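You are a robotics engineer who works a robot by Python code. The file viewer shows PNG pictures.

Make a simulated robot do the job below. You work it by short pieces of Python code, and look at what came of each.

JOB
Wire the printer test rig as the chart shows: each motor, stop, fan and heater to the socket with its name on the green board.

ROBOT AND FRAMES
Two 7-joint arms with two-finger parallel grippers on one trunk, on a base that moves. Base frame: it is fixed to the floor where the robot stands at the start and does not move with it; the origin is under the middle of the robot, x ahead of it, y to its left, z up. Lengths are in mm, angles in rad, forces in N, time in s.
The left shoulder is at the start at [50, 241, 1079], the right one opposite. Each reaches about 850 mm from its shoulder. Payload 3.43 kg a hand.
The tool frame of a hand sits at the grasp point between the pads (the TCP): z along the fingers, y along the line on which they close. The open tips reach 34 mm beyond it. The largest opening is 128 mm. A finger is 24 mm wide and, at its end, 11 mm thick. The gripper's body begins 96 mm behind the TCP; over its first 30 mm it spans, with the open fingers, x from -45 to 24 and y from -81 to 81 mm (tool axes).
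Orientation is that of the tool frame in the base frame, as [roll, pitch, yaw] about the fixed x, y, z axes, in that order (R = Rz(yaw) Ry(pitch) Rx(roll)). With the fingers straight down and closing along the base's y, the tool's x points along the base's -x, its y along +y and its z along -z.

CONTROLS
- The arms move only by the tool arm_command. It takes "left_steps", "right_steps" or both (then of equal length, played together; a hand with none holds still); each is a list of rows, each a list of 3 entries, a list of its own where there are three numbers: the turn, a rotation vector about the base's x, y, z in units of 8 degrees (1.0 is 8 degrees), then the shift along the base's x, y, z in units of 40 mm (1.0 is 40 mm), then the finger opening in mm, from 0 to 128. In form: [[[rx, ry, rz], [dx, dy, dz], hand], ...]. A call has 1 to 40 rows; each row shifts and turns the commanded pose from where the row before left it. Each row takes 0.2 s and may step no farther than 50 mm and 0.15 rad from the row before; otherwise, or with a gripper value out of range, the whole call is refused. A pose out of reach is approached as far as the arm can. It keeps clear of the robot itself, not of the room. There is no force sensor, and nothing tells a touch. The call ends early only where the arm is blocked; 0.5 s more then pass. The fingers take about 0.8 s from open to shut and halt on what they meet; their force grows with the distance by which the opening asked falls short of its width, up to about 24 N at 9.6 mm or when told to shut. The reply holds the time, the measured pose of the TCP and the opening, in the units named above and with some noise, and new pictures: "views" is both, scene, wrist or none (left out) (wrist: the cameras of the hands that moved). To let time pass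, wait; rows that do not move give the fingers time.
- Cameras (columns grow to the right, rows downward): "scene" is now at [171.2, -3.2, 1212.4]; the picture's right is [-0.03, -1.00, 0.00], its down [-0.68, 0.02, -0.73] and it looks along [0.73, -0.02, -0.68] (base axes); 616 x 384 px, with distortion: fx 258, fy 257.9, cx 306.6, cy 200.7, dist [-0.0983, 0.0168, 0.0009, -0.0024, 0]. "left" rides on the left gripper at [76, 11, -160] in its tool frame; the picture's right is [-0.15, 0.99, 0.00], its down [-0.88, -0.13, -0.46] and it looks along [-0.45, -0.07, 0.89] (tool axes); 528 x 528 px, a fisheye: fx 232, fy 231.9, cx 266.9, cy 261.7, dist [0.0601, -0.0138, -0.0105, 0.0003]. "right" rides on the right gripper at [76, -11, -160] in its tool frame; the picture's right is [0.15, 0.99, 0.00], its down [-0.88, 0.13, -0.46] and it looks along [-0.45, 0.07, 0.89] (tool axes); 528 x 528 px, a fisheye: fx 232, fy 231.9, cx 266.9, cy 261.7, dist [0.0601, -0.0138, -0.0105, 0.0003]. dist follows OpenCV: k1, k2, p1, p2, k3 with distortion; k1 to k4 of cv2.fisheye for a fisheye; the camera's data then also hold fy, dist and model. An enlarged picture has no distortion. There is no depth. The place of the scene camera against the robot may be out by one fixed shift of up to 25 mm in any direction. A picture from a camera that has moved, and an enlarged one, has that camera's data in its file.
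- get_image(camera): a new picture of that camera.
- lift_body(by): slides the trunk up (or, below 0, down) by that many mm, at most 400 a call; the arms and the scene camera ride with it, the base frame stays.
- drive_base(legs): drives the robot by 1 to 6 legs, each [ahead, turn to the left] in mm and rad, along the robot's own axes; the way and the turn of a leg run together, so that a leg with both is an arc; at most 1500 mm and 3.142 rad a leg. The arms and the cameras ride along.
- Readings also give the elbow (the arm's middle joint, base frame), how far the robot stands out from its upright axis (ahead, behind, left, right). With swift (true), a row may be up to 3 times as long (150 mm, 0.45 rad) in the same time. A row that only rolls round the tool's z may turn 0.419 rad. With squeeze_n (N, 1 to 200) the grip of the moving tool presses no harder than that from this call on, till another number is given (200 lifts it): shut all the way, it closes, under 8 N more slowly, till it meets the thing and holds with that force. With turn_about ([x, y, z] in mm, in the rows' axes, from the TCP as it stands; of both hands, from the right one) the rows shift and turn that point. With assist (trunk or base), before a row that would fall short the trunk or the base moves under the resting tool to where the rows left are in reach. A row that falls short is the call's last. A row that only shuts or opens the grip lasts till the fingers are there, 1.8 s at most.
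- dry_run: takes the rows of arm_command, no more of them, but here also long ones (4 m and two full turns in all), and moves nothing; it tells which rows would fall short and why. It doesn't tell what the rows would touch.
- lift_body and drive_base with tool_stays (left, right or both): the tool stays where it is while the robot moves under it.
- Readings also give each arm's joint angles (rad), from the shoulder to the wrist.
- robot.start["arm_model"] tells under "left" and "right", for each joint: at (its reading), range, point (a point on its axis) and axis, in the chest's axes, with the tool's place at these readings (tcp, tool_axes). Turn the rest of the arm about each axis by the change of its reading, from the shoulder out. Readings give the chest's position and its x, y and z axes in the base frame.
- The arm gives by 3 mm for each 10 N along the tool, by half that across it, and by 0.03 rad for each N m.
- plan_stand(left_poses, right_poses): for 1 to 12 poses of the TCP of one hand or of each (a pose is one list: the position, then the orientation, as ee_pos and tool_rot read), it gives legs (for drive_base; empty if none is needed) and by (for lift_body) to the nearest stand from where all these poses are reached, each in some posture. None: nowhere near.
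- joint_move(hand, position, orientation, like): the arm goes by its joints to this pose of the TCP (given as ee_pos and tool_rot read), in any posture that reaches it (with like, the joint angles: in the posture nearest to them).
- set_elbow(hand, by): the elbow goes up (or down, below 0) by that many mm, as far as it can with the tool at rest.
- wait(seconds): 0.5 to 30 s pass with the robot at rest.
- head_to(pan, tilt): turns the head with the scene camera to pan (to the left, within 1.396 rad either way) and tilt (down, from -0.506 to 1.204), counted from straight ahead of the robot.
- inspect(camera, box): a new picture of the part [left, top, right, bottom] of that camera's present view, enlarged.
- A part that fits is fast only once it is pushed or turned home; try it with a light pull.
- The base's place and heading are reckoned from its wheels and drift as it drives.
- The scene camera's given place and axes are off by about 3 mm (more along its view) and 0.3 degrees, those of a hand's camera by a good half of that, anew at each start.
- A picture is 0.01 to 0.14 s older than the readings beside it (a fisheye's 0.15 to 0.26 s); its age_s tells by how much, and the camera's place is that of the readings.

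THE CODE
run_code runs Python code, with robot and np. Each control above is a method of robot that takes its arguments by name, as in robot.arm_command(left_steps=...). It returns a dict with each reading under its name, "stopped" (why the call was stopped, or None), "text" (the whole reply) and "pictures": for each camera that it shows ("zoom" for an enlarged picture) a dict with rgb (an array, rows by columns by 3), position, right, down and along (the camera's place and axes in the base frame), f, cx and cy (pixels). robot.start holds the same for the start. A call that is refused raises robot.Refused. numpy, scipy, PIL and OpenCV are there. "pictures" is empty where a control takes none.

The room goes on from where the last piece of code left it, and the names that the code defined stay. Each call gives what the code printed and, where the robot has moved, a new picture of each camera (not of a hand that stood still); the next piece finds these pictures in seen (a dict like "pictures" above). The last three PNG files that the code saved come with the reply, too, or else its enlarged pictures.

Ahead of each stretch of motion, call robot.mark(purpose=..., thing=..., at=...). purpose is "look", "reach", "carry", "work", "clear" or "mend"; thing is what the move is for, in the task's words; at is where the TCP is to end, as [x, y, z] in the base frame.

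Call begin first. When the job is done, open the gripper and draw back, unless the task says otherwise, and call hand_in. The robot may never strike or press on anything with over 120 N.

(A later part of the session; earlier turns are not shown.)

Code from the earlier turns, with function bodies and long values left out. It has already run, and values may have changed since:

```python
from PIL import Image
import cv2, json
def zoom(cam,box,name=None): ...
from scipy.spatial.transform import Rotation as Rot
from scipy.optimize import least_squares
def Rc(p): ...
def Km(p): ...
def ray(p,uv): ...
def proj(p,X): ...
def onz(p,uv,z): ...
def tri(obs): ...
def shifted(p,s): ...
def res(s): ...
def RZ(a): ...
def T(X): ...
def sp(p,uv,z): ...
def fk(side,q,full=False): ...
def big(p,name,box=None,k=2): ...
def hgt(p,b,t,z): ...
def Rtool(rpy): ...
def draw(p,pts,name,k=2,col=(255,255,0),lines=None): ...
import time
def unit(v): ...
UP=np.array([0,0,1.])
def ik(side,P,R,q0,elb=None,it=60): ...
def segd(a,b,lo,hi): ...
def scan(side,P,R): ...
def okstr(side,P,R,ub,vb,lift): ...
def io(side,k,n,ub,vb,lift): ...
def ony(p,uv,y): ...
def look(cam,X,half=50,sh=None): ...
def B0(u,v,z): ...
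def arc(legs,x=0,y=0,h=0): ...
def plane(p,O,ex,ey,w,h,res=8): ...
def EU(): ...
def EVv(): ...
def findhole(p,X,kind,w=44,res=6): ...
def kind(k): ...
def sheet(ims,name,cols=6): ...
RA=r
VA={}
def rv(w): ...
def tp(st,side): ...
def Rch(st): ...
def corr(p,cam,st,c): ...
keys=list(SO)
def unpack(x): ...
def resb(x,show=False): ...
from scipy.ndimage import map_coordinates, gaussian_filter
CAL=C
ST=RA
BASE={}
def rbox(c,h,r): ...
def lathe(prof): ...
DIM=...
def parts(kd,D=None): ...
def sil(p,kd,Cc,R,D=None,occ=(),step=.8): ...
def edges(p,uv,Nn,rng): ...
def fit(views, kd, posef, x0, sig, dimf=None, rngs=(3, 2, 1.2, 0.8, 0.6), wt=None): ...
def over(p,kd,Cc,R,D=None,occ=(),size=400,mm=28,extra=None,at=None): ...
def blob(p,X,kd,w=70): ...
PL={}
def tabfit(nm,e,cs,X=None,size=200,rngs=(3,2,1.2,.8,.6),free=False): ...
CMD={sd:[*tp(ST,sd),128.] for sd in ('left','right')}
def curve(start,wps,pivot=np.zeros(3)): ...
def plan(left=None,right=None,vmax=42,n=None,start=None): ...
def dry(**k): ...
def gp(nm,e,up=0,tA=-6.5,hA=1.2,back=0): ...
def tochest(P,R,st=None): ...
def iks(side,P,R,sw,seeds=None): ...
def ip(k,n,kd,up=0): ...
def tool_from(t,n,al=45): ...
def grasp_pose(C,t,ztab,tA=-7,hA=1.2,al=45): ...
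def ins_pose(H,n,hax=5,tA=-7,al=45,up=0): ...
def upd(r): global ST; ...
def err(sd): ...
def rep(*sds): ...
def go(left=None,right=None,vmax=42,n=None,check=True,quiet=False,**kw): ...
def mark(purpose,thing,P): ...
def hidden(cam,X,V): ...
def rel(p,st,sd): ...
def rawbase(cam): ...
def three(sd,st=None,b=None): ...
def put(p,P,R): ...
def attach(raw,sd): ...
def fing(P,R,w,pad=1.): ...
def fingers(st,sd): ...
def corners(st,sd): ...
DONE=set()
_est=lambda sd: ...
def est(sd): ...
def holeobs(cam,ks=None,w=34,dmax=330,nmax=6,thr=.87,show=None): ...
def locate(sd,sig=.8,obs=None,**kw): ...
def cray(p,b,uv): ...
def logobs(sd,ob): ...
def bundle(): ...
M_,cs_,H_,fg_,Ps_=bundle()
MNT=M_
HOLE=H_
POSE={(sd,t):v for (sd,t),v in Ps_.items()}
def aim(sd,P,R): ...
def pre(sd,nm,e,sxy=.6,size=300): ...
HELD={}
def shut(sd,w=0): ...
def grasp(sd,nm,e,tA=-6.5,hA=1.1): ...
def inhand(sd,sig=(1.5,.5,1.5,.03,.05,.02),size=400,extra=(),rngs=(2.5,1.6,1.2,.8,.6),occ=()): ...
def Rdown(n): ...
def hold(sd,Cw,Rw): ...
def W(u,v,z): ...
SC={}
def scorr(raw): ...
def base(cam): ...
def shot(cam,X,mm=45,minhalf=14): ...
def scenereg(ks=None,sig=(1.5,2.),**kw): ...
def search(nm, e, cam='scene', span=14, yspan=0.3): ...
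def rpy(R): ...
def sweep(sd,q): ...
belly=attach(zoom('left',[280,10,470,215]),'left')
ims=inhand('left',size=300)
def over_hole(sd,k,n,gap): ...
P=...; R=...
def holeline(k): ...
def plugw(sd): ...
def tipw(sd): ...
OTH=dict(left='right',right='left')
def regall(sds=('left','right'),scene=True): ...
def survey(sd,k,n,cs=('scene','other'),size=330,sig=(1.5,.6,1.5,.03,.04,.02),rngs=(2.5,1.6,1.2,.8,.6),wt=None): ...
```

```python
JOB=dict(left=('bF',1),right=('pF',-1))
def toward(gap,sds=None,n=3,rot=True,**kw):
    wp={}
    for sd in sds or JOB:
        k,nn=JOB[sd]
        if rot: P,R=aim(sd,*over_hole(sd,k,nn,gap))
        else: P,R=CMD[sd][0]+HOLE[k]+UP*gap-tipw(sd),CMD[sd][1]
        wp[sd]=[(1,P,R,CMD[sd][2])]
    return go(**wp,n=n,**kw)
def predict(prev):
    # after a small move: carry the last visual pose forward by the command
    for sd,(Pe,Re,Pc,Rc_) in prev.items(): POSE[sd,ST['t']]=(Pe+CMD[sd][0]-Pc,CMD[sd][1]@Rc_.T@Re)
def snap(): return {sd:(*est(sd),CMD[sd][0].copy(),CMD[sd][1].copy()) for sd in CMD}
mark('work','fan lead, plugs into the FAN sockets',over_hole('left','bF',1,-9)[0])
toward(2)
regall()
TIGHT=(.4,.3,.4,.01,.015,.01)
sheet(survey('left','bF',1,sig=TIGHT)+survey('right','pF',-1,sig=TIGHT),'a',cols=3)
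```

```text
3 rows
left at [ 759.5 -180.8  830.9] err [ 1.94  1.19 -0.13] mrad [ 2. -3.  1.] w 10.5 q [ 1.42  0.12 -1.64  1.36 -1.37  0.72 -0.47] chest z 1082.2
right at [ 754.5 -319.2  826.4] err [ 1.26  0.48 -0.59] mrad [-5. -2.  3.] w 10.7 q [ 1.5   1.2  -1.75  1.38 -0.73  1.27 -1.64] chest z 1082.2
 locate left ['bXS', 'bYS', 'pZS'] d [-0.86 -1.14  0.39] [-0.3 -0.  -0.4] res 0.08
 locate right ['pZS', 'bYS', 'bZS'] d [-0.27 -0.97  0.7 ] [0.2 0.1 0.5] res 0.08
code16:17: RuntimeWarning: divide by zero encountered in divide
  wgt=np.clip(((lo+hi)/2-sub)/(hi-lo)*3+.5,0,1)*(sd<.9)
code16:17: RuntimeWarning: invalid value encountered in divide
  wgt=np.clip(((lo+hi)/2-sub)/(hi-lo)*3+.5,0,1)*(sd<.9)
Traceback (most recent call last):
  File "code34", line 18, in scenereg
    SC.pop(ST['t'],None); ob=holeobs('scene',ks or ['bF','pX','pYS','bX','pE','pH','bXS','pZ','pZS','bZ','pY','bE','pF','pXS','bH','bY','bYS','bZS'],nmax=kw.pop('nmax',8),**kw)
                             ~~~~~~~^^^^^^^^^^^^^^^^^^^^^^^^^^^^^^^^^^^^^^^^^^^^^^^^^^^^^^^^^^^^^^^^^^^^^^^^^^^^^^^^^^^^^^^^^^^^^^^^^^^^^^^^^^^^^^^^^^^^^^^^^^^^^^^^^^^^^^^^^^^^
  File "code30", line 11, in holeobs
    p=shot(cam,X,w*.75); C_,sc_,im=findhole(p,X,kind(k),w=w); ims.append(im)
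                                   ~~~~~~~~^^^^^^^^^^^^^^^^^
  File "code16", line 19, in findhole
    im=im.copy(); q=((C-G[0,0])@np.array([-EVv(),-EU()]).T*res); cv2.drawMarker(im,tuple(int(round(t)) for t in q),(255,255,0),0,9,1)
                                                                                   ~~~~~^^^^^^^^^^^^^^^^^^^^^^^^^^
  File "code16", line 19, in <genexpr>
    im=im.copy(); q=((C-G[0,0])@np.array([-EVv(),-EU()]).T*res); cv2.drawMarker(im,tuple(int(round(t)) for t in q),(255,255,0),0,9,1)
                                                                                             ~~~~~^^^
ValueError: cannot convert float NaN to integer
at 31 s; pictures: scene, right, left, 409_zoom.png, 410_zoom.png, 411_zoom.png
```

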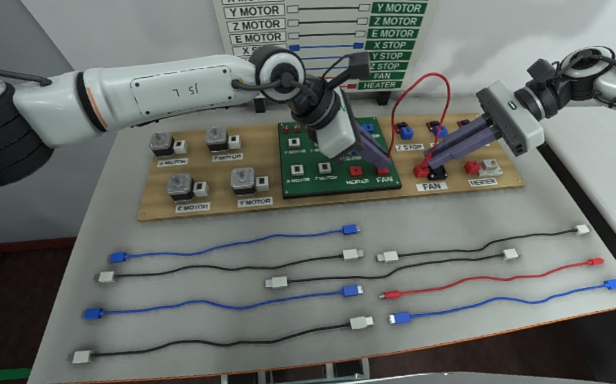

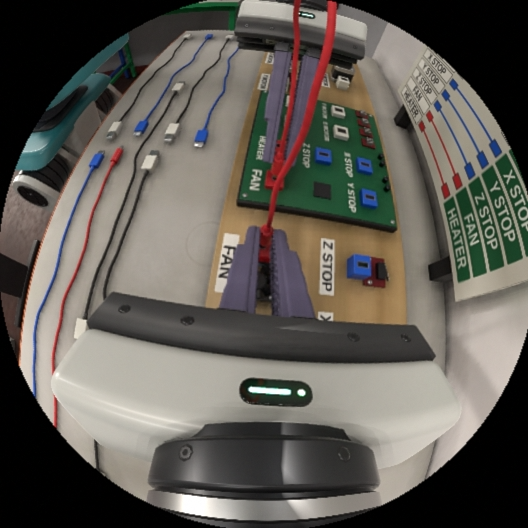

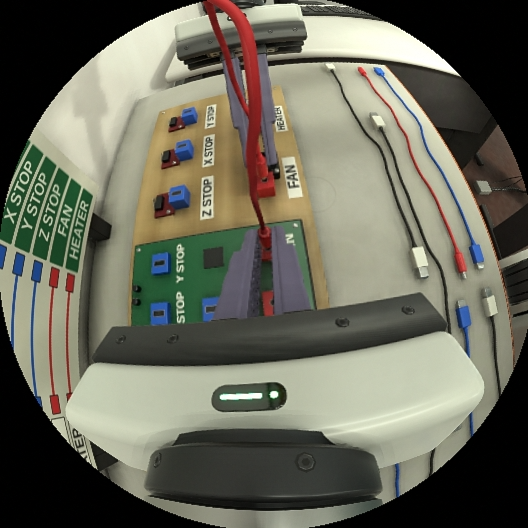

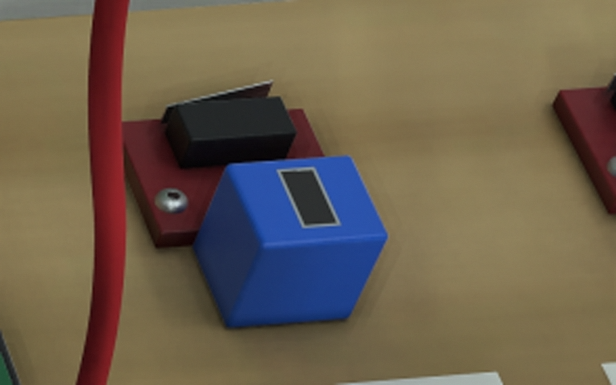

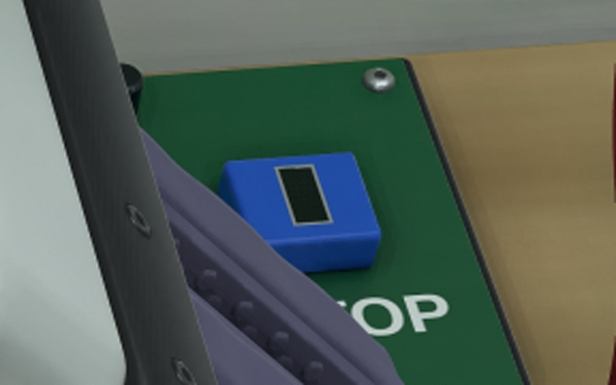

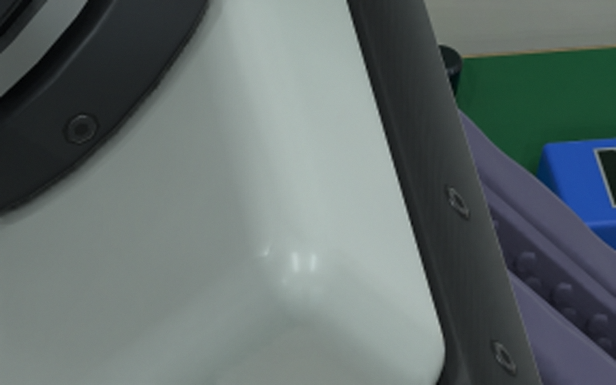

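```python
import warnings; warnings.filterwarnings('ignore')
_fh=findhole
def findhole(p,X,kd,w=44,res=6):
    try: return _fh(p,X,kd,w,res)
    except Exception: return np.array(X,float),0.,np.zeros((w*res,w*res,3),np.uint8)
def gray(im): return gaussian_filter(np.sqrt(im.astype(np.float32).mean(2)),.7)
def match(p,X,tpl,rng=6,res=5):
    h,w=np.array(tpl.shape)/res; im,G=plane(p,X,-EVv(),-EU(),w+2*rng,h+2*rng,res); m=cv2.matchTemplate(gray(im),tpl,cv2.TM_CCOEFF_NORMED)
    _,sc_,_,(x,y)=cv2.minMaxLoc(m)
    if not(0<x<m.shape[1]-1 and 0<y<m.shape[0]-1): return X,0.,im
    sub=lambda a,b,c:.5*(a-c)/(a-2*b+c)
    dx=x+sub(*m[y,x-1:x+2])-(m.shape[1]-1)/2; dy=y+sub(*m[y-1:y+2,x])-(m.shape[0]-1)/2
    return X-EVv()*dx/res-EU()*dy/res,sc_,im
def oldpic(c,k):
    if c=='scene': return corr(VA[c,k],c,RA,CAL[c])
    q=dict(VA[c,k]); q['tpos']=MNT[c][0]; q['tR']=MNT[c][1]@Rc(BASE[c,6.4]).T@Rc(q); return put(q,*Ps_[c,6.4])
ims=[];LM={}
LOFF={k:((-22,0) if k[0]=='b' else (-32,20) if kind(k)=='W' else (-31,0) if kind(k)=='B' else (-31,-18)) for k in keys}
for k in keys:
    z=774. if k[0]=='b' else 762.
    for it in range(3):
        X=np.r_[(HOLE[k]+LOFF[k][0]*EU()+LOFF[k][1]*EVv())[:2],z]; p=oldpic('scene',k); im,_=plane(p,X,-EVv(),-EU(),40,12,5); tpl=gray(im); ob=[(p,proj(p,X))]; scs=[]
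        for c in('right','left'):
            q=oldpic(c,k); Y,sc_,_=match(q,X,tpl); scs.append(round(sc_,2))
            if sc_>.8: ob.append((q,proj(q,Y)))
        if len(ob)>1: Y,rs_=tri(ob); z=Y[2]
    print(k,scs,round(z,2),rs_.round(2) if len(ob)>1 else None,end=' | '); ims.append(plane(p,X,-EVv(),-EU(),60,30,4)[0])
sheet(ims,'a',cols=5)
```

```text
bY [0.99, 0.0] 775.24 [0.05 0.05] | bE [1.0, 0.49] 775.44 [0. 0.] | bX [0.99, 0.99] 775.27 [0.09 0.06 0.11] | bZ [0.99, 0.99] 775.43 [0.07 0.08 0.06] | bXS [0.99, 0.85] 775.44 [0.03 0.04 0.04] | bYS [0.99, 0.99] 775.3 [0.11 0.1  0.02] | bZS [0.99, 0.98] 775.37 [0.05 0.03 0.04] | bH [0.99, 0.99] 775.24 [0.03 0.04 0.03] | bF [0.99, 0.98] 775.08 [0.07 0.12 0.09] | pX [0.99, 0.99] 761.28 [0.03 0.02 0.05] | pZ [0.12, 0.99] 761.1 [0.05 0.05] | pE [0.99, 0.99] 761.59 [0.06 0.05 0.03] | pY [1.0, 0.97] 761.3 [0.09 0.15 0.07] | pXS [0.99, 0.98] 761.52 [0.02 0.11 0.13] | pYS [0.99, 0.98] 761.32 [0.02 0.05 0.04] | pZS [0.0, 0.99] 761.12 [0.01 0.01] | pH [0.99, 0.97] 761.21 [0.07 0.05 0.05] | pF [0.99, 0.98] 761.13 [0.07 0.06 0.06] |
at 31 s; pictures: a.png
```

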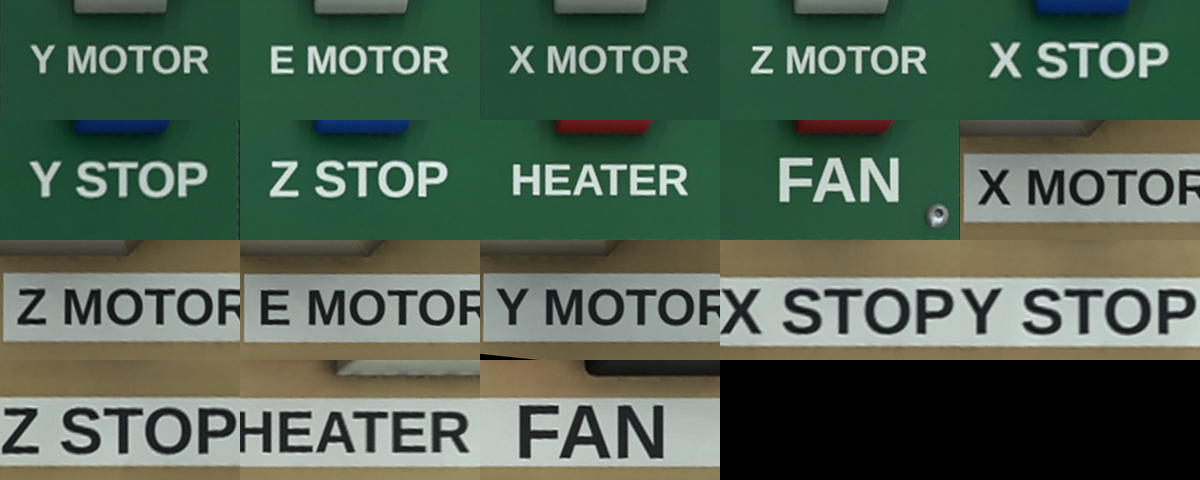

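```python
for k in keys:
    for j,dv in enumerate((12,-12)):
        X=np.r_[(HOLE[k]+(LOFF[k][0]+(0 if k[0]=='b' else -1))*EU()+(LOFF[k][1]+dv)*EVv())[:2],775.3 if k[0]=='b' else 761.3]
        LM[k,j]=[X,gray(plane(oldpic('scene',k),X,-EVv(),-EU(),22,13,5)[0])]
def LX(k): return HOLE[k] if isinstance(k,str) else LM[k][0]
def marks(cam,near=None,nmax=12,rng=4,dmax=340,nshots=9):
    b=base(cam); out=[]; near=b['position'] if near is None else near; H,W_=b['rgb'].shape[:2]; n=0
    for k in sorted(keys,key=lambda k:np.linalg.norm(HOLE[k]-near)):
        X=(HOLE[k]+LM[k,0][0]+LM[k,1][0])/3; d=X-b['position']; L=np.linalg.norm(d)
        if cam!='scene' and (L>dmax or d@b['along']/L<.45 or -d[2]/L<.28): continue
        uv=proj(b,X)
        if not(15<uv[0]<W_-15 and 15<uv[1]<(H-15 if cam=='scene' else 325)): continue
        p=shot(cam,X,36+rng); n+=1
        if k not in DONE:
            C_,sc_,_=findhole(p,HOLE[k],kind(k),w=20+2*rng)
            if sc_>.88: out.append((k,p,proj(p,C_),C_-HOLE[k],sc_))
        for j in(0,1):
            Y,sc_,_=match(p,*LM[k,j],rng=rng)
            if sc_>.93: out.append(((k,j),p,proj(p,Y),Y-LM[k,j][0],sc_))
        if len(out)>=nmax or n>=nshots: break
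    return out
def locate(sd,sig=.8,obs=None,**kw):
    POSE.pop((sd,ST['t']),None); ob=marks(sd,**kw) if obs is None else obs; P,R=_est(sd)
    def rs(x):
        e=[]
        for k,p,uv,_,_ in ob:
            q=put(p,P+x[:3],rv(x[3:]/1000)@R); e+=list((proj(q,LX(k))-uv)/q['f']*np.linalg.norm(LX(k)-q['position'])/.12)
        return np.r_[e,x[:3]/sig,x[3:]/2]
    o=least_squares(rs,np.zeros(6),loss='soft_l1',f_scale=2); POSE[sd,ST['t']]=(P+o.x[:3],rv(o.x[3:]/1000)@R)
    s_=np.sqrt(np.diag(np.linalg.inv(o.jac.T@o.jac)))
    print(' locate',sd,len(ob),'d',T(o.x[:3]).round(1),T(o.x[3:]).round(0),'sd',s_[:3].max().round(2),'res',(np.abs(o.fun[:-6]).max()*.12).round(2) if ob else None,'vs cmd',T(P+o.x[:3]-CMD[sd][0]).round(2))
    return ob
def scenereg(near=None,sig=(1.5,2.),rng=4,nmax=22,nshots=14):
    SC.pop(ST['t'],None); ob=marks('scene',W(800,-120,780) if near is None else near,nmax,rng,nshots=nshots)
    def rs(x):
        e=[]
        for k,p,uv,_,_ in ob:
            q=dict(p); q['position']=p['position']+x[:3]
            for a in('right','down','along'): q[a]=rv(x[3:]/1000)@p[a]
            e+=list((proj(q,LX(k))-uv)/q['f']*np.linalg.norm(LX(k)-q['position'])/.12)
        return np.r_[e,x[:3]/sig[0],x[3:]/sig[1]]
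    o=least_squares(rs,np.zeros(6),loss='soft_l1',f_scale=2); SC[ST['t']]=o.x
    print(' scenereg',len(ob),'d',T(o.x[:3]).round(1),T(o.x[3:]).round(1),'res',(np.abs(o.fun[:-6]).max()*.12).round(2)); return ob
def regall(sds=('left','right'),scene=True):
    for sd in sds: locate(sd,near=est(sd)[0])
    if scene: scenereg(np.mean([est(sd)[0] for sd in sds],0))
t0=time.time();regall()
TIGHT=(.4,.3,.4,.01,.015,.01)
sheet(survey('left','bF',1,sig=TIGHT)+survey('right','pF',-1,sig=TIGHT),'a',cols=3);print(time.time()-t0)
```

```text
locate left 10 d [-0.9 -1.   0.5] [-2.  1. -0.] sd 0.2 res 0.11 vs cmd [-0.07 -0.26 -0.23]
 locate right 12 d [-0.5 -1.   1.5] [-2.  2. -1.] sd 0.23 res 0.13 vs cmd [ 0.62 -1.28  0.65]
 scenereg 22 d [-0.3 -0.  -0.1] [ 0.  -0.4  0.1] res 0.4
  left bF tip-hole [-0.5  -0.16  2.78] tilt deg [ 0.3 -0.3 -0. ] | in hand [1.9 0.  1.3] [-0.1 -0.4 -0.6] hand d [-0.    0.12  0.04] rms 0.1
  right pF tip-hole [0.57 0.39 2.93] tilt deg [-0.3 -0.1  0.1] | in hand [ 0.  -0.3  0.2] [ 0.1 -0.4 -0.1] hand d [-0.18  0.13 -0.38] rms 0.12
39.81211972236633
at 31 s; pictures: a.png
```

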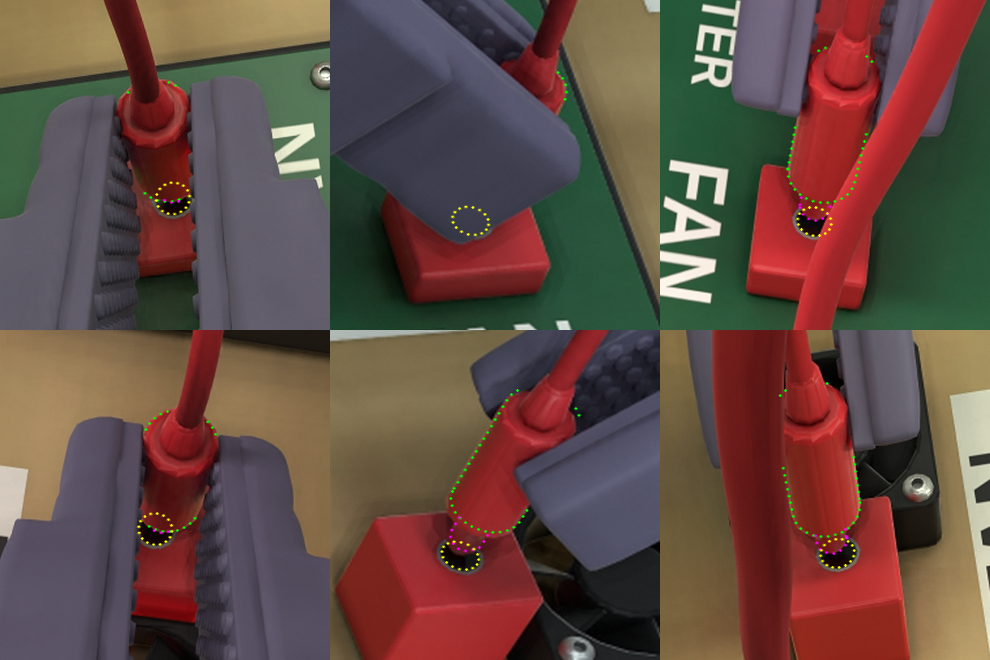

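```python
def enter(depth,sds=None,n=4):
    wp={}
    for sd in sds or JOB:
        k,nn=JOB[sd]; d=HOLE[k]-tipw(sd); P,R,g=CMD[sd]
        wp[sd]=[(1,P+d+UP*min(1,-d[2]),R,g),(4,P+d-UP*depth,R,g)]
    return go(**wp,n=n)
enter(4)
regall(scene=True)
LOOSE=(2.5,.3,.8,.01,.04,.01)
sheet(survey('left','bF',1,sig=LOOSE)+survey('right','pF',-1,sig=LOOSE),'a',cols=3)
```

```text
4 rows
left at [ 757.9 -181.1  827.1] err [-0.26  0.8   2.85] mrad [-3. -4.  1.] w 10.5 q [ 1.41  0.12 -1.64  1.36 -1.37  0.72 -0.48] chest z 1082.3
right at [ 753.5 -320.6  822.4] err [ 0.79 -0.54  2.34] mrad [ 7. -3.  7.] w 10.7 q [ 1.48  1.2  -1.75  1.37 -0.71  1.27 -1.67] chest z 1082.3
 locate left 10 d [ 0.3 -0.1 -0.4] [ 0.  1. -1.] sd 0.19 res 0.1 vs cmd [-0.12  0.09  1.85]
 locate right 12 d [-0.6 -0.6 -0.2] [-3.  1. -2.] sd 0.23 res 0.09 vs cmd [ 0.05 -1.59  1.97]
 scenereg 24 d [-0.2  0.2 -0.2] [-0.4 -0.3 -0.2] res 0.14
  left bF tip-hole [-0.22  0.27 -1.84] tilt deg [ 1.  -0.2 -0. ] | in hand [1.9 0.1 1.2] [-0.1 -1.2 -0.4] hand d [-0.08 -0.09  0.09] rms 0.07
  right pF tip-hole [-0.24 -0.19 -2.36] tilt deg [-0.2 -0.5 -0. ] | in hand [ 0.2 -0.2  0.1] [ 0.1 -0.9  0.1] hand d [-0.13 -0.09 -0.15] rms 0.13
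at 32 s; pictures: scene, right, left, a.png
```

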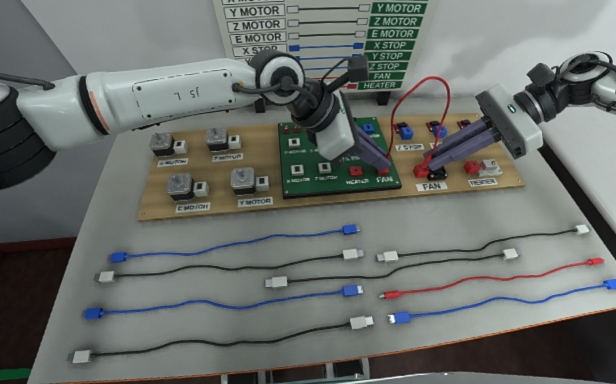

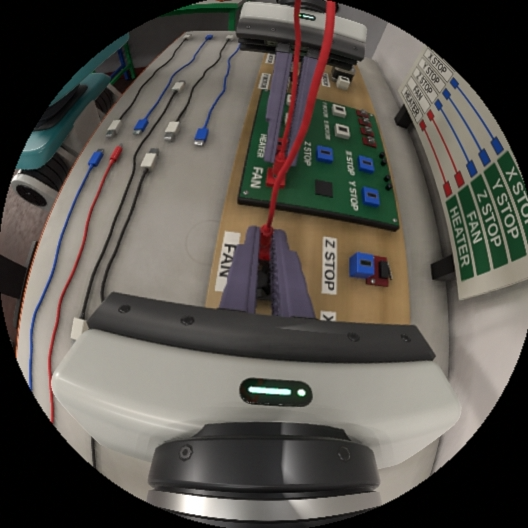

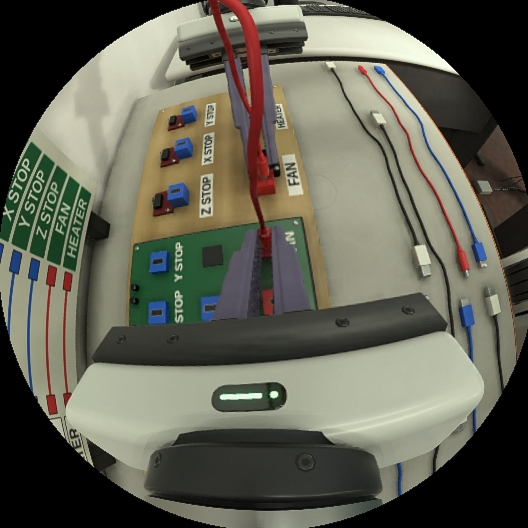

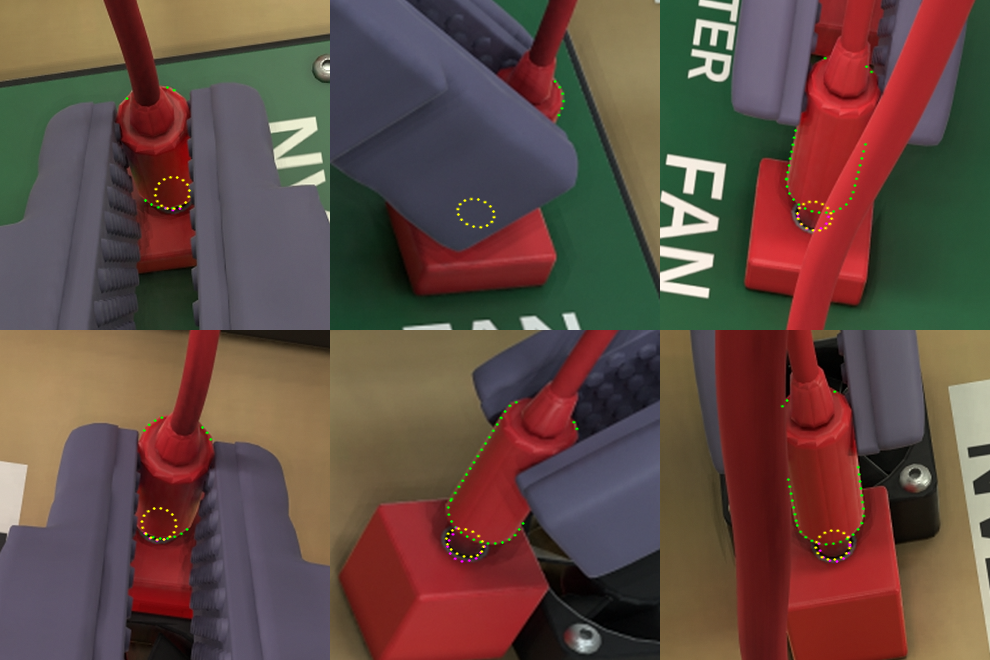

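```python
def sockbox(k): return np.array([HOLE[k]+a*11*EU()+b*11*EVv()+c*UP for a in(-1,1) for b in(-1,1) for c in(.3,-18)])
def survey(sd,k,n,cs=('scene','other'),size=330,sig=(1.5,.6,1.5,.03,.04,.02),rngs=(2.5,1.6,1.2,.8,.6),wt=None):
    h=HELD[sd]; P,R=est(sd); Cw,Rw=plugw(sd); oc=fingers(ST,'left')+fingers(ST,'right')+[sockbox(k)]
    vs=[(shot({'other':OTH[sd],'own':sd}.get(c,c),Cw+Rw[:,0]*12,32),oc) for c in ('own',)+tuple(cs)]
    pf=lambda x,p:(P+R@(h['C']+h['R']@x[:3])+(0 if p['cam']==sd else x[6:9]),R@h['R']@rv(x[3:6]))
    x,s_,rms=fit(vs,h['kd'],pf,np.zeros(9),list(sig)+[.25,.25,.3],rngs=rngs,wt=wt)
    ims=[over(p,h['kd'],*pf(x,p),occ=oc,size=size,mm=27,extra=holeline(k) if tipw(sd)[2]-HOLE[k][2]>-5 else None,at=(Cw+HOLE[k])/2+UP*3) for p,_ in vs]
    h['C']=h['C']+h['R']@x[:3];h['R']=h['R']@rv(x[3:6]); POSE[sd,ST['t']]=(P+x[6:9],R); Cw,Rw=plugw(sd)
    print(' ',sd,k,'tip-hole',T(tipw(sd)-HOLE[k]).round(2),'tilt deg',np.degrees(T(Rot.from_matrix(Rw@Rdown(n).T).as_rotvec())).round(1),'| in hand',(h['R0'].T@(h['C']-h['C0'])).round(1),np.degrees(Rot.from_matrix(h['R0'].T@h['R']).as_rotvec()).round(1),'sd',s_[:3].round(2),'rms',round(rms,2))
    return ims
def shift(d,sds=None,n=3,**kw):
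    return go(**{sd:[(1,CMD[sd][0]+(d[sd] if isinstance(d,dict) else d),CMD[sd][1],CMD[sd][2])] for sd in sds or (d if isinstance(d,dict) else JOB)},n=n,**kw)
shift(dict(left=-UP*10.5,right=-UP*10),n=5)
regall(scene=True)
sheet(survey('left','bF',1,sig=LOOSE)+survey('right','pF',-1,sig=LOOSE),'a',cols=3)
```

```text
5 rows
left at [ 758.8 -181.8  819.7] err [0.7  0.07 5.95] mrad [-6. -6.  4.] w 10.5 q [ 1.39  0.12 -1.64  1.35 -1.38  0.7  -0.49] chest z 1081.8
right at [ 753.4 -320.1  815.5] err [ 0.69 -0.11  5.44] mrad [14. -3.  7.] w 10.7 q [ 1.46  1.19 -1.75  1.35 -0.7   1.26 -1.69] chest z 1081.8
 locate left 10 d [-0.3 -0.6  1. ] [-2. -0. -1.] sd 0.2 res 0.13 vs cmd [-0.3   0.33  6.32]
 locate right 12 d [-0.  -1.6 -0.1] [-3.  2. -1.] sd 0.22 res 0.11 vs cmd [ 0.23 -1.89  4.71]
 scenereg 24 d [-0.1  0.2 -0.2] [-0.3 -0.2 -0.3] res 0.15
  left bF tip-hole [-0.14  0.21 -7.91] tilt deg [-0.2 -0.4  0.1] | in hand [2.  0.1 1.3] [-0.1 -0.4 -0.5] sd [0.32 0.16 0.17] rms 0.08
  right pF tip-hole [-0.01  0.07 -9.06] tilt deg [ 0.6 -0.4  0.1] | in hand [ 0.  -0.2  0.1] [ 0.1 -0.4  0.1] sd [0.32 0.14 0.22] rms 0.13
at 33 s; pictures: scene, right, left, a.png
```

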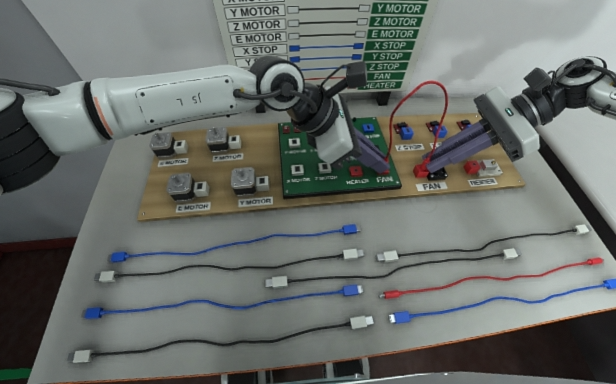

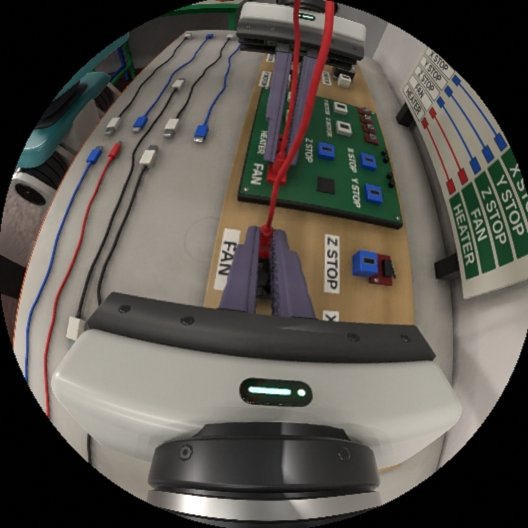

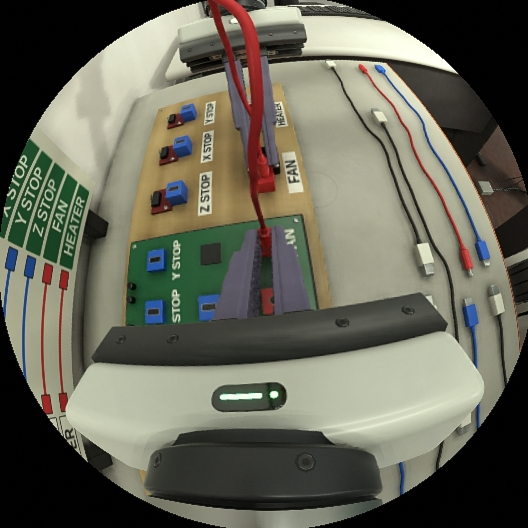

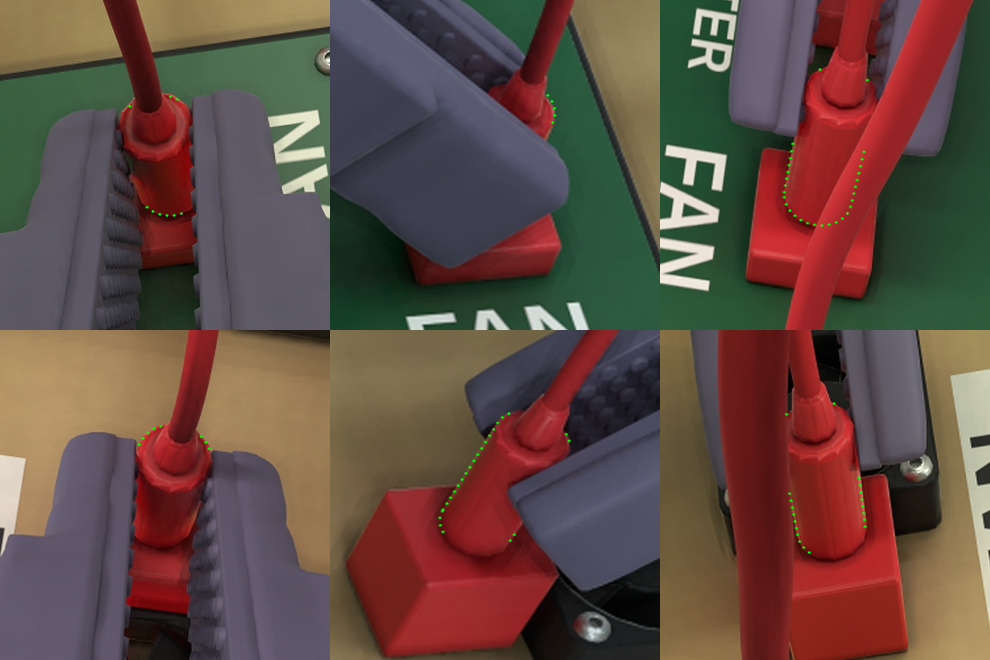

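```python
shift(dict(left=-UP*3),n=2)
regall(scene=True)
ims=survey('left','bF',1,sig=LOOSE,size=500)
sheet(ims,'a',cols=3)
```

```text
2 rows
left at [ 758.7 -181.7  819.6] err [0.63 0.19 8.85] mrad [-11.  -6.  -1.] w 10.5 q [ 1.39  0.13 -1.64  1.35 -1.38  0.7  -0.5 ] chest z 1081.9
 locate left 10 d [-0.1 -0.8  0. ] [-1.  0. -0.] sd 0.19 res 0.12 vs cmd [-0.16  0.45  7.71]
 locate right 12 d [-0.2 -1.2 -0.3] [-2.  1. -0.] sd 0.21 res 0.1 vs cmd [ 0.11 -1.72  4.56]
 scenereg 24 d [-0.2  0.2 -0.1] [-0.2 -0.4 -0.3] res 0.14
  left bF tip-hole [-0.19  0.25 -8.86] tilt deg [ 0.6 -0.3 -0. ] | in hand [1.5 0.1 1.2] [-0.1 -1.3 -0.4] sd [0.33 0.17 0.22] rms 0.07
at 34 s; pictures: scene, a.png
```

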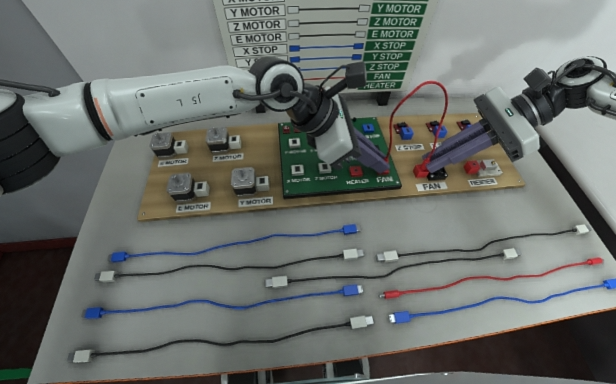

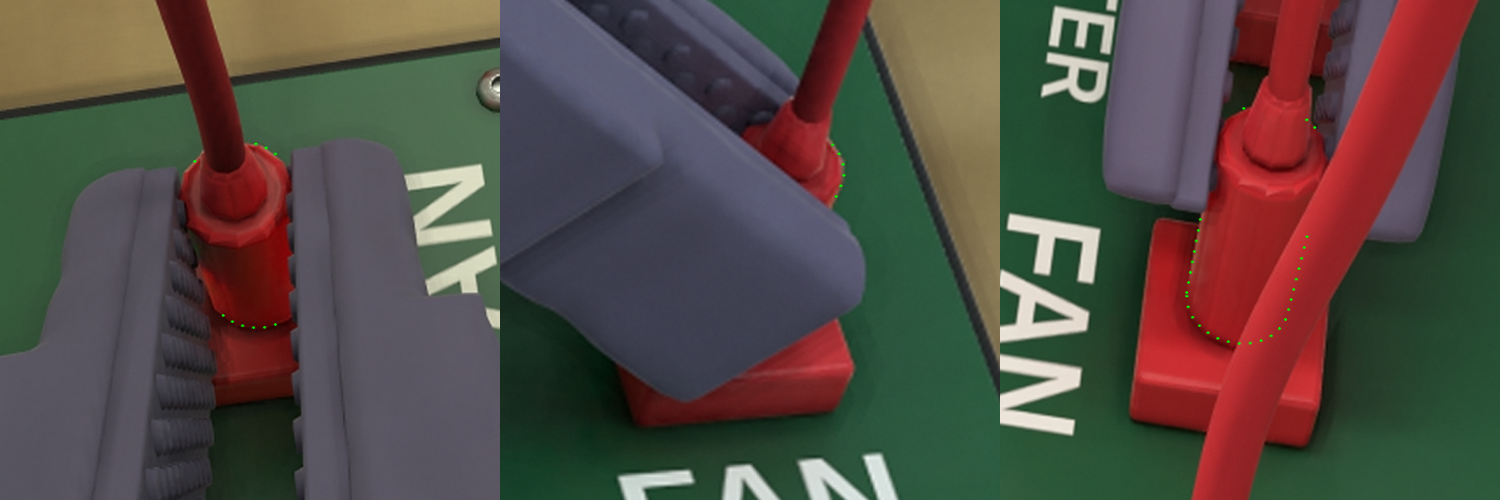

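```python
shift(dict(left=UP*10,right=UP*6.6),n=3)
regall(scene=True)
sheet(survey('left','bF',1,sig=TIGHT,size=260)+survey('right','pF',-1,sig=TIGHT,size=260),'a',cols=6)
```

```text
3 rows
left at [ 758.8 -182.2  820. ] err [ 0.71 -0.34 -0.75] mrad [ 4. -3.  5.] w 10.5 q [ 1.4   0.12 -1.64  1.35 -1.38  0.71 -0.48] chest z 1079.9
right at [ 753.4 -319.8  815.7] err [ 0.75  0.18 -0.96] mrad [ 5. -2.  5.] w 10.7 q [ 1.46  1.19 -1.75  1.37 -0.72  1.26 -1.67] chest z 1079.9
 locate left 10 d [-0.7  0.1  0.4] [-3. -1. -1.] sd 0.2 res 0.17 vs cmd [-0.2  -0.07 -1.87]
 locate right 12 d [-0.3 -1.  -0.1] [ 0.  3. -1.] sd 0.2 res 0.1 vs cmd [ 0.32 -1.56 -1.82]
 scenereg 22 d [-0.3 -0.  -0.1] [ 0.  -0.4  0. ] res 0.23
  left bF tip-hole [-0.26  0.49 -8.82] tilt deg [ 1.4 -0.1  0. ] | in hand [1.6 0.1 1.4] [-0.1 -1.5 -0.3] sd [0.27 0.17 0.18] rms 0.09
  right pF tip-hole [-0.11  0.15 -8.98] tilt deg [ 0.4 -0.2  0.2] | in hand [-0.1 -0.2  0.1] [ 0.  -0.3 -0. ] sd [0.24 0.13 0.17] rms 0.13
at 35 s; pictures: scene, a.png
```

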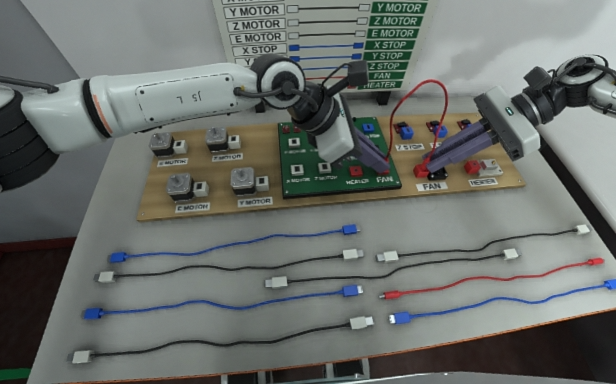

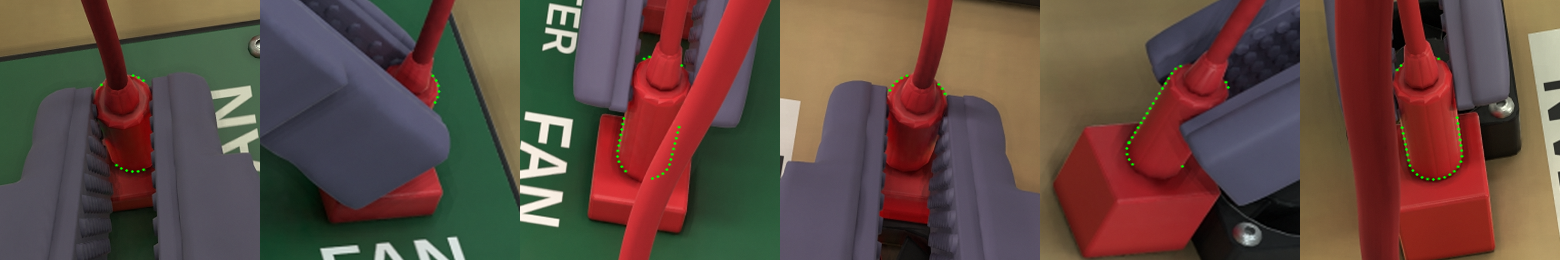

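```python
def release(sds,thing,w=28,back=48):
    sd=sds[0]; mark('clear',thing,CMD[sd][0]-CMD[sd][1][:,2]*back)
    r=robot.arm_command(**{sd+'_steps':[[[0,0,0],[0,0,0],w]] for sd in sds}); upd(r)
    for sd in sds: CMD[sd][2]=float(w); DONE.add(JOB[sd][0]); HELD.pop(sd,None)
    return go(**{sd:[(1,CMD[sd][0]-CMD[sd][1][:,2]*back,CMD[sd][1],w)] for sd in sds},n=3,quiet=True,check=False)
def upright(sd,tilt=0):
    s_=1 if sd=='left' else -1
    return tool_from(s_*EVv(),UP,tilt)
im0=search('B2',0,span=5,yspan=.08); im1=search('B2',1,span=5,yspan=.08)
release(['left','right'],'fan lead')
P,R=gp('B2',0,up=26,back=4)
mark('reach','Z stop lead (blue), left plug',gp('B2',0)[0])
ok=go(left=[(1,W(665,90,895),upright('left',5),26),(1.8,P+UP*30,R,25),(2.2,P,R,25)],right=[(1,W(660,-345,880),upright('right',-30),26),(2.2,W(645,-260,880),upright('right',0),26)])
if ok:
    locate('left'); sheet([im0,im1,pre('left','B2',0)],'a')
```

```text
B2 0 ['scene'] [632.62 297.69 753.85] yaw 91.7 zt 749.35 rms 0.07
B2 1 ['scene'] [ 645.23 -122.32  753.85] yaw -88.0 zt 749.35 rms 0.07
19 rows
left at [633.9 271.3 809.1] err [ 0.49 -0.38  0.02] mrad [-1.  3. -1.] w 25.4 q [ 1.88  0.39 -2.26  2.08 -1.53  1.72  0.05] chest z 1076.4
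right at [ 644.4 -259.9  878.1] err [-0.61  0.13 -1.9 ] mrad [ 2.  1. -1.] w 25.6 q [ 1.87  1.14 -1.77  2.21 -1.43  1.55 -0.53] chest z 1076.4
 locate left 4 d [0.3 0.2 0.7] [-0. -1. -1.] sd 0.21 res 0.06 vs cmd [1.08 0.22 0.08]
 pre B2 0 plug d [ 0.25 -0.16] yaw d -0.2 hand d [-0.25  0.16  0.33] rms 0.12
at 41 s; pictures: scene, right, left, a.png
```

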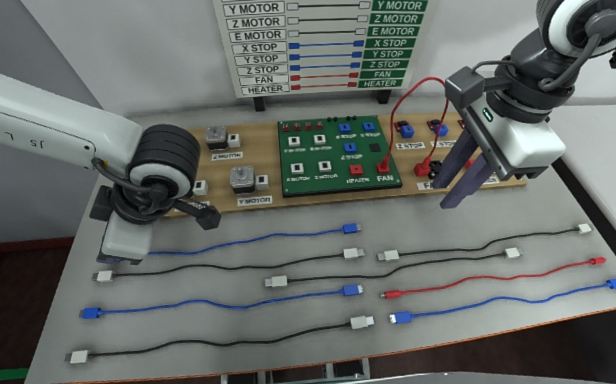

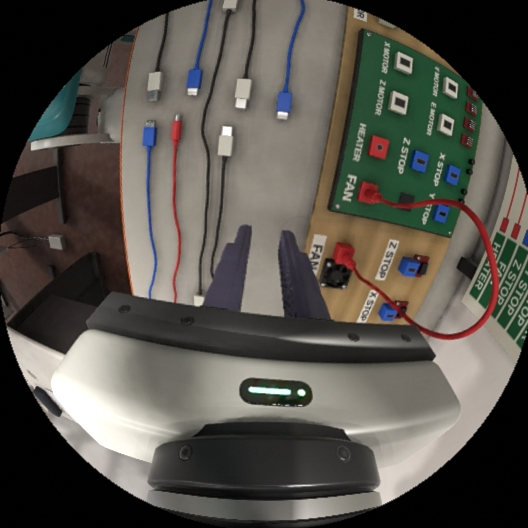

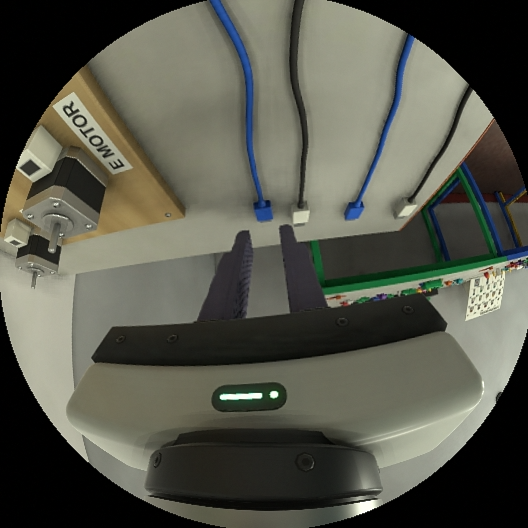

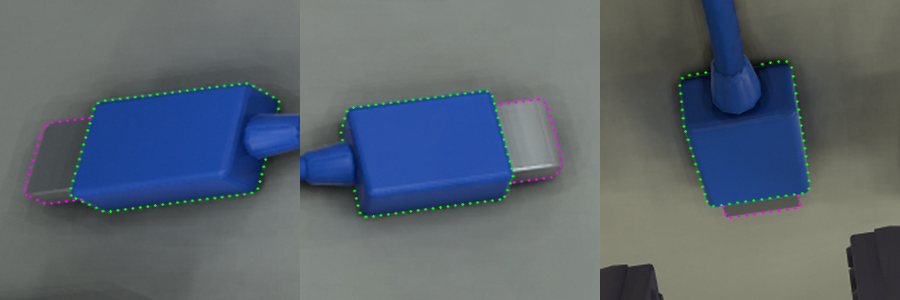

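```python
def grasp(sd,nm,e,tA=-6.5,hA=1.0):
    P,R=gp(nm,e,tA=tA,hA=hA); Pc,Rc_=aim(sd,P,R); g=CMD[sd][2]
    if not go(**{sd:[(1,Pc+UP*7,Rc_,g),(1.8,Pc,Rc_,g)]},n=4,quiet=True): return False
    shut(sd); Cc,yw=PL[nm,e]; w=ST[sd+'_gripper_width']; print(' grasp',sd,nm,'w',w,'err',err(sd)[0].round(1))
    HELD[sd]=dict(kd=nm[0],C=R.T@(Cc-P),R=R.T@RZ(yw)); HELD[sd]['C0']=HELD[sd]['C'].copy();HELD[sd]['R0']=HELD[sd]['R'].copy()
    return abs(w-(DIM[nm[0]]['W']-1))<1.6
ims=[]
if grasp('left','B2',0,hA=.9):
    ims+=inhand('left',size=300,sig=(.8,.5,.8,.02,.02,.02))
    P,R=CMD['left'][:2]; L1=hold('left',W(632,225,815),Rdown(1)); Pr,Rr=gp('B2',1,up=26,back=4); Pw,Rw,_=CMD['right']
    mark('reach','Z stop lead (blue), right plug',gp('B2',1)[0])
    ok=go(left=[(.3,P+UP*28-EVv()*10,R,0),(1.6,*L1,0)],right=[(.7,Pw,Rw,25),(1.7,Pr+UP*45-EVv()*15,Rr,25),(2.1,Pr,Rr,25)])
    ims+=inhand('left',size=300,sig=(.8,.5,.8,.02,.02,.02))
sheet(ims,'a')
```

```text
grasp left B2 w 15.0 err [ 1.1 -0.2  1.5]
 inhand left step [0.19 0.06 0.14] [ 0.3  1.4 -0.1] total [0.19 0.06 0.14] [ 0.3  1.4 -0.1] sd [0.7  0.17 0.34] [0.9 0.5 0.7] rms 0.1
21 rows
left at [632.3 252.9 837.9] err [ 0.4  -0.37 -0.05] mrad [-1. -3. -3.] w 15.0 q [ 1.86  1.54 -2.12  2.09 -0.94  1.01 -1.29] chest z 1078.3
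right at [646.3 -96.6 808. ] err [ 1.97 -0.36 -1.08] mrad [-1.  3.  1.] w 25.6 q [ 1.84 -0.15 -2.17  1.66 -1.28  1.71  0.01] chest z 1078.3
 inhand left step [-0.08  0.   -0.6 ] [-0.1  1.3 -0.1] total [ 0.1   0.06 -0.45] [ 0.2  2.8 -0.1] sd [0.71 0.23 0.33] [0.8 0.4 1. ] rms 0.09
at 48 s; pictures: scene, right, left, a.png
```

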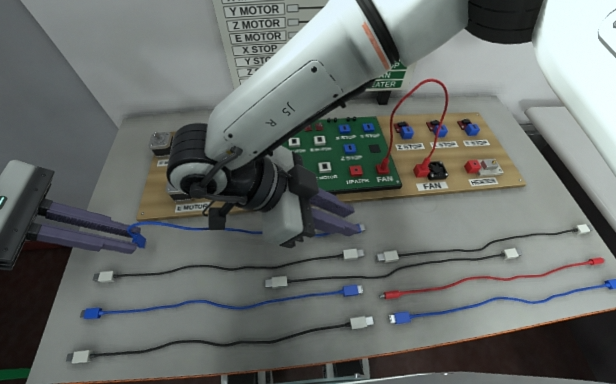

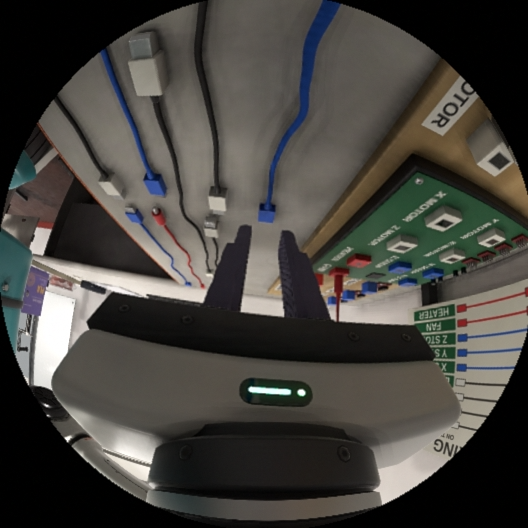

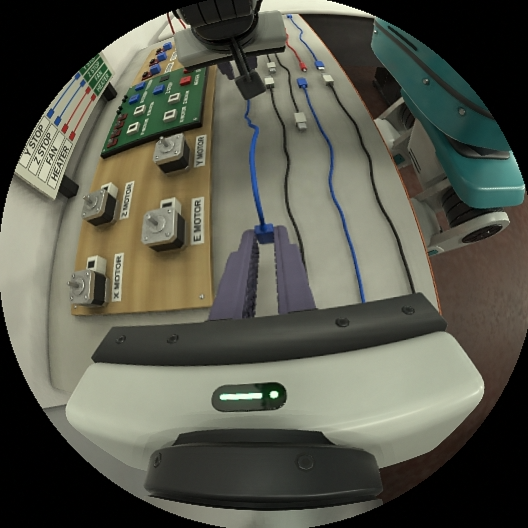

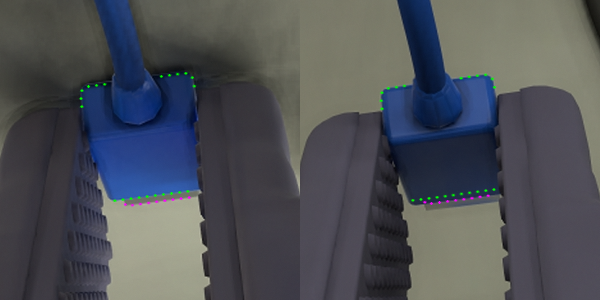

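```python
def pre(sd,nm,e,sxy=.6,size=300,sh=.3,syaw=.03,rngs=(2.5,1.6,1.2,.8,.6)):
    kd=nm[0]; X0,yw=PL[nm,e]; P,R=est(sd); w=ST[sd+'_gripper_width']; p=shot(sd,X0,30); oc=fing(P,R,w)
    pf=lambda x,p:(np.r_[x[:2],X0[2]]-x[3:6],RZ(x[2]))
    x,s_,rms=fit([(p,oc)],kd,pf,np.r_[X0[:2],yw,0,0,0],[sxy,sxy,syaw,sh,sh,sh],rngs=rngs)
    print(' pre',nm,e,'plug d',T(np.r_[x[:2]-X0[:2],0])[:2].round(2),'yaw d',np.degrees(x[2]-yw).round(1),'hand d',T(x[3:]).round(2),'rms',round(rms,2))
    PL[nm,e]=(np.r_[x[:2],X0[2]],x[2]); POSE[sd,ST['t']]=(P+x[3:],R)
    return over(p,kd,*pf(x,p),occ=oc,size=size,mm=22)
locate('right')
im=search('B2',1,'right',span=12,yspan=.15)
sheet([im,pre('right','B2',1,sxy=3)],'a')
```

```text
locate right 4 d [-1.  -0.5  2.4] [ 0. -3. -1.] sd 0.3 res 0.13 vs cmd [ 1.16 -1.11  0.29]
B2 1 ['right'] [ 645.04 -127.05  753.85] yaw -86.7 zt 749.35 rms 0.13
 pre B2 1 plug d [ 0.04 -0.33] yaw d 0.1 hand d [-0.    0.    0.13] rms 0.12
at 48 s; pictures: a.png
```

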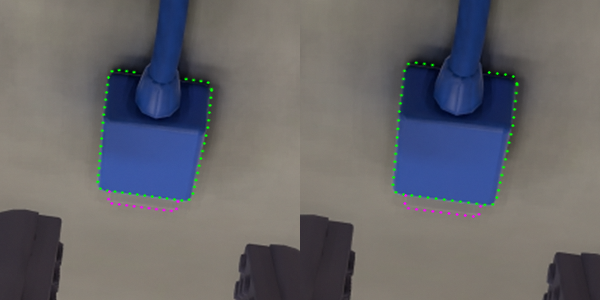

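```python
ims=[]
if grasp('right','B2',1,hA=.9):
    ims+=inhand('right',size=300,sig=(.8,.5,.8,.02,.02,.02))
    P,R=CMD['right'][:2]; Pl,Rl,_=CMD['left']
    mark('carry','Z stop lead (blue)',over_hole('right','pZS',-1,14)[0])
    ok=go(right=[(.3,P+UP*28+EVv()*10,R,0),(1.3,*hold('right',W(640,-210,870),rv(EU()*-.5)@Rdown(-1)),0),(2.1,*hold('right',W(680,-345,915),Rdown(-1)),0)],
          left=[(.3,Pl,Rl,0),(1.3,*hold('left',W(635,70,870),Rdown(1)),0),(2.1,*hold('left',W(670,-160,915),Rdown(1)),0)])
sheet(ims,'a')
```

```text
grasp right B2 w 14.9 err [ 0.1 -1.3  1.1]
 inhand right step [ 0.66 -0.1   1.27] [-0.5  0.1  0.3] total [ 0.66 -0.1   1.27] [-0.5  0.1  0.3] sd [0.71 0.29 0.34] [0.9 0.6 1.1] rms 0.13
20 rows
left at [ 668.6 -130.7  938.5] err [-1.4   0.98 -0.04] mrad [-8. -1.  0.] w 15.0 q [ 2.    0.28 -1.92  1.87 -1.11  0.52 -0.17] chest z 1078.2
right at [ 680.4 -372.3  937.9] err [0.41 0.26 0.12] mrad [ 2. -3.  4.] w 14.9 q [ 1.95  1.48 -1.91  1.57 -0.75  1.55 -1.48] chest z 1078.2
at 54 s; pictures: scene, right, left, a.png
```

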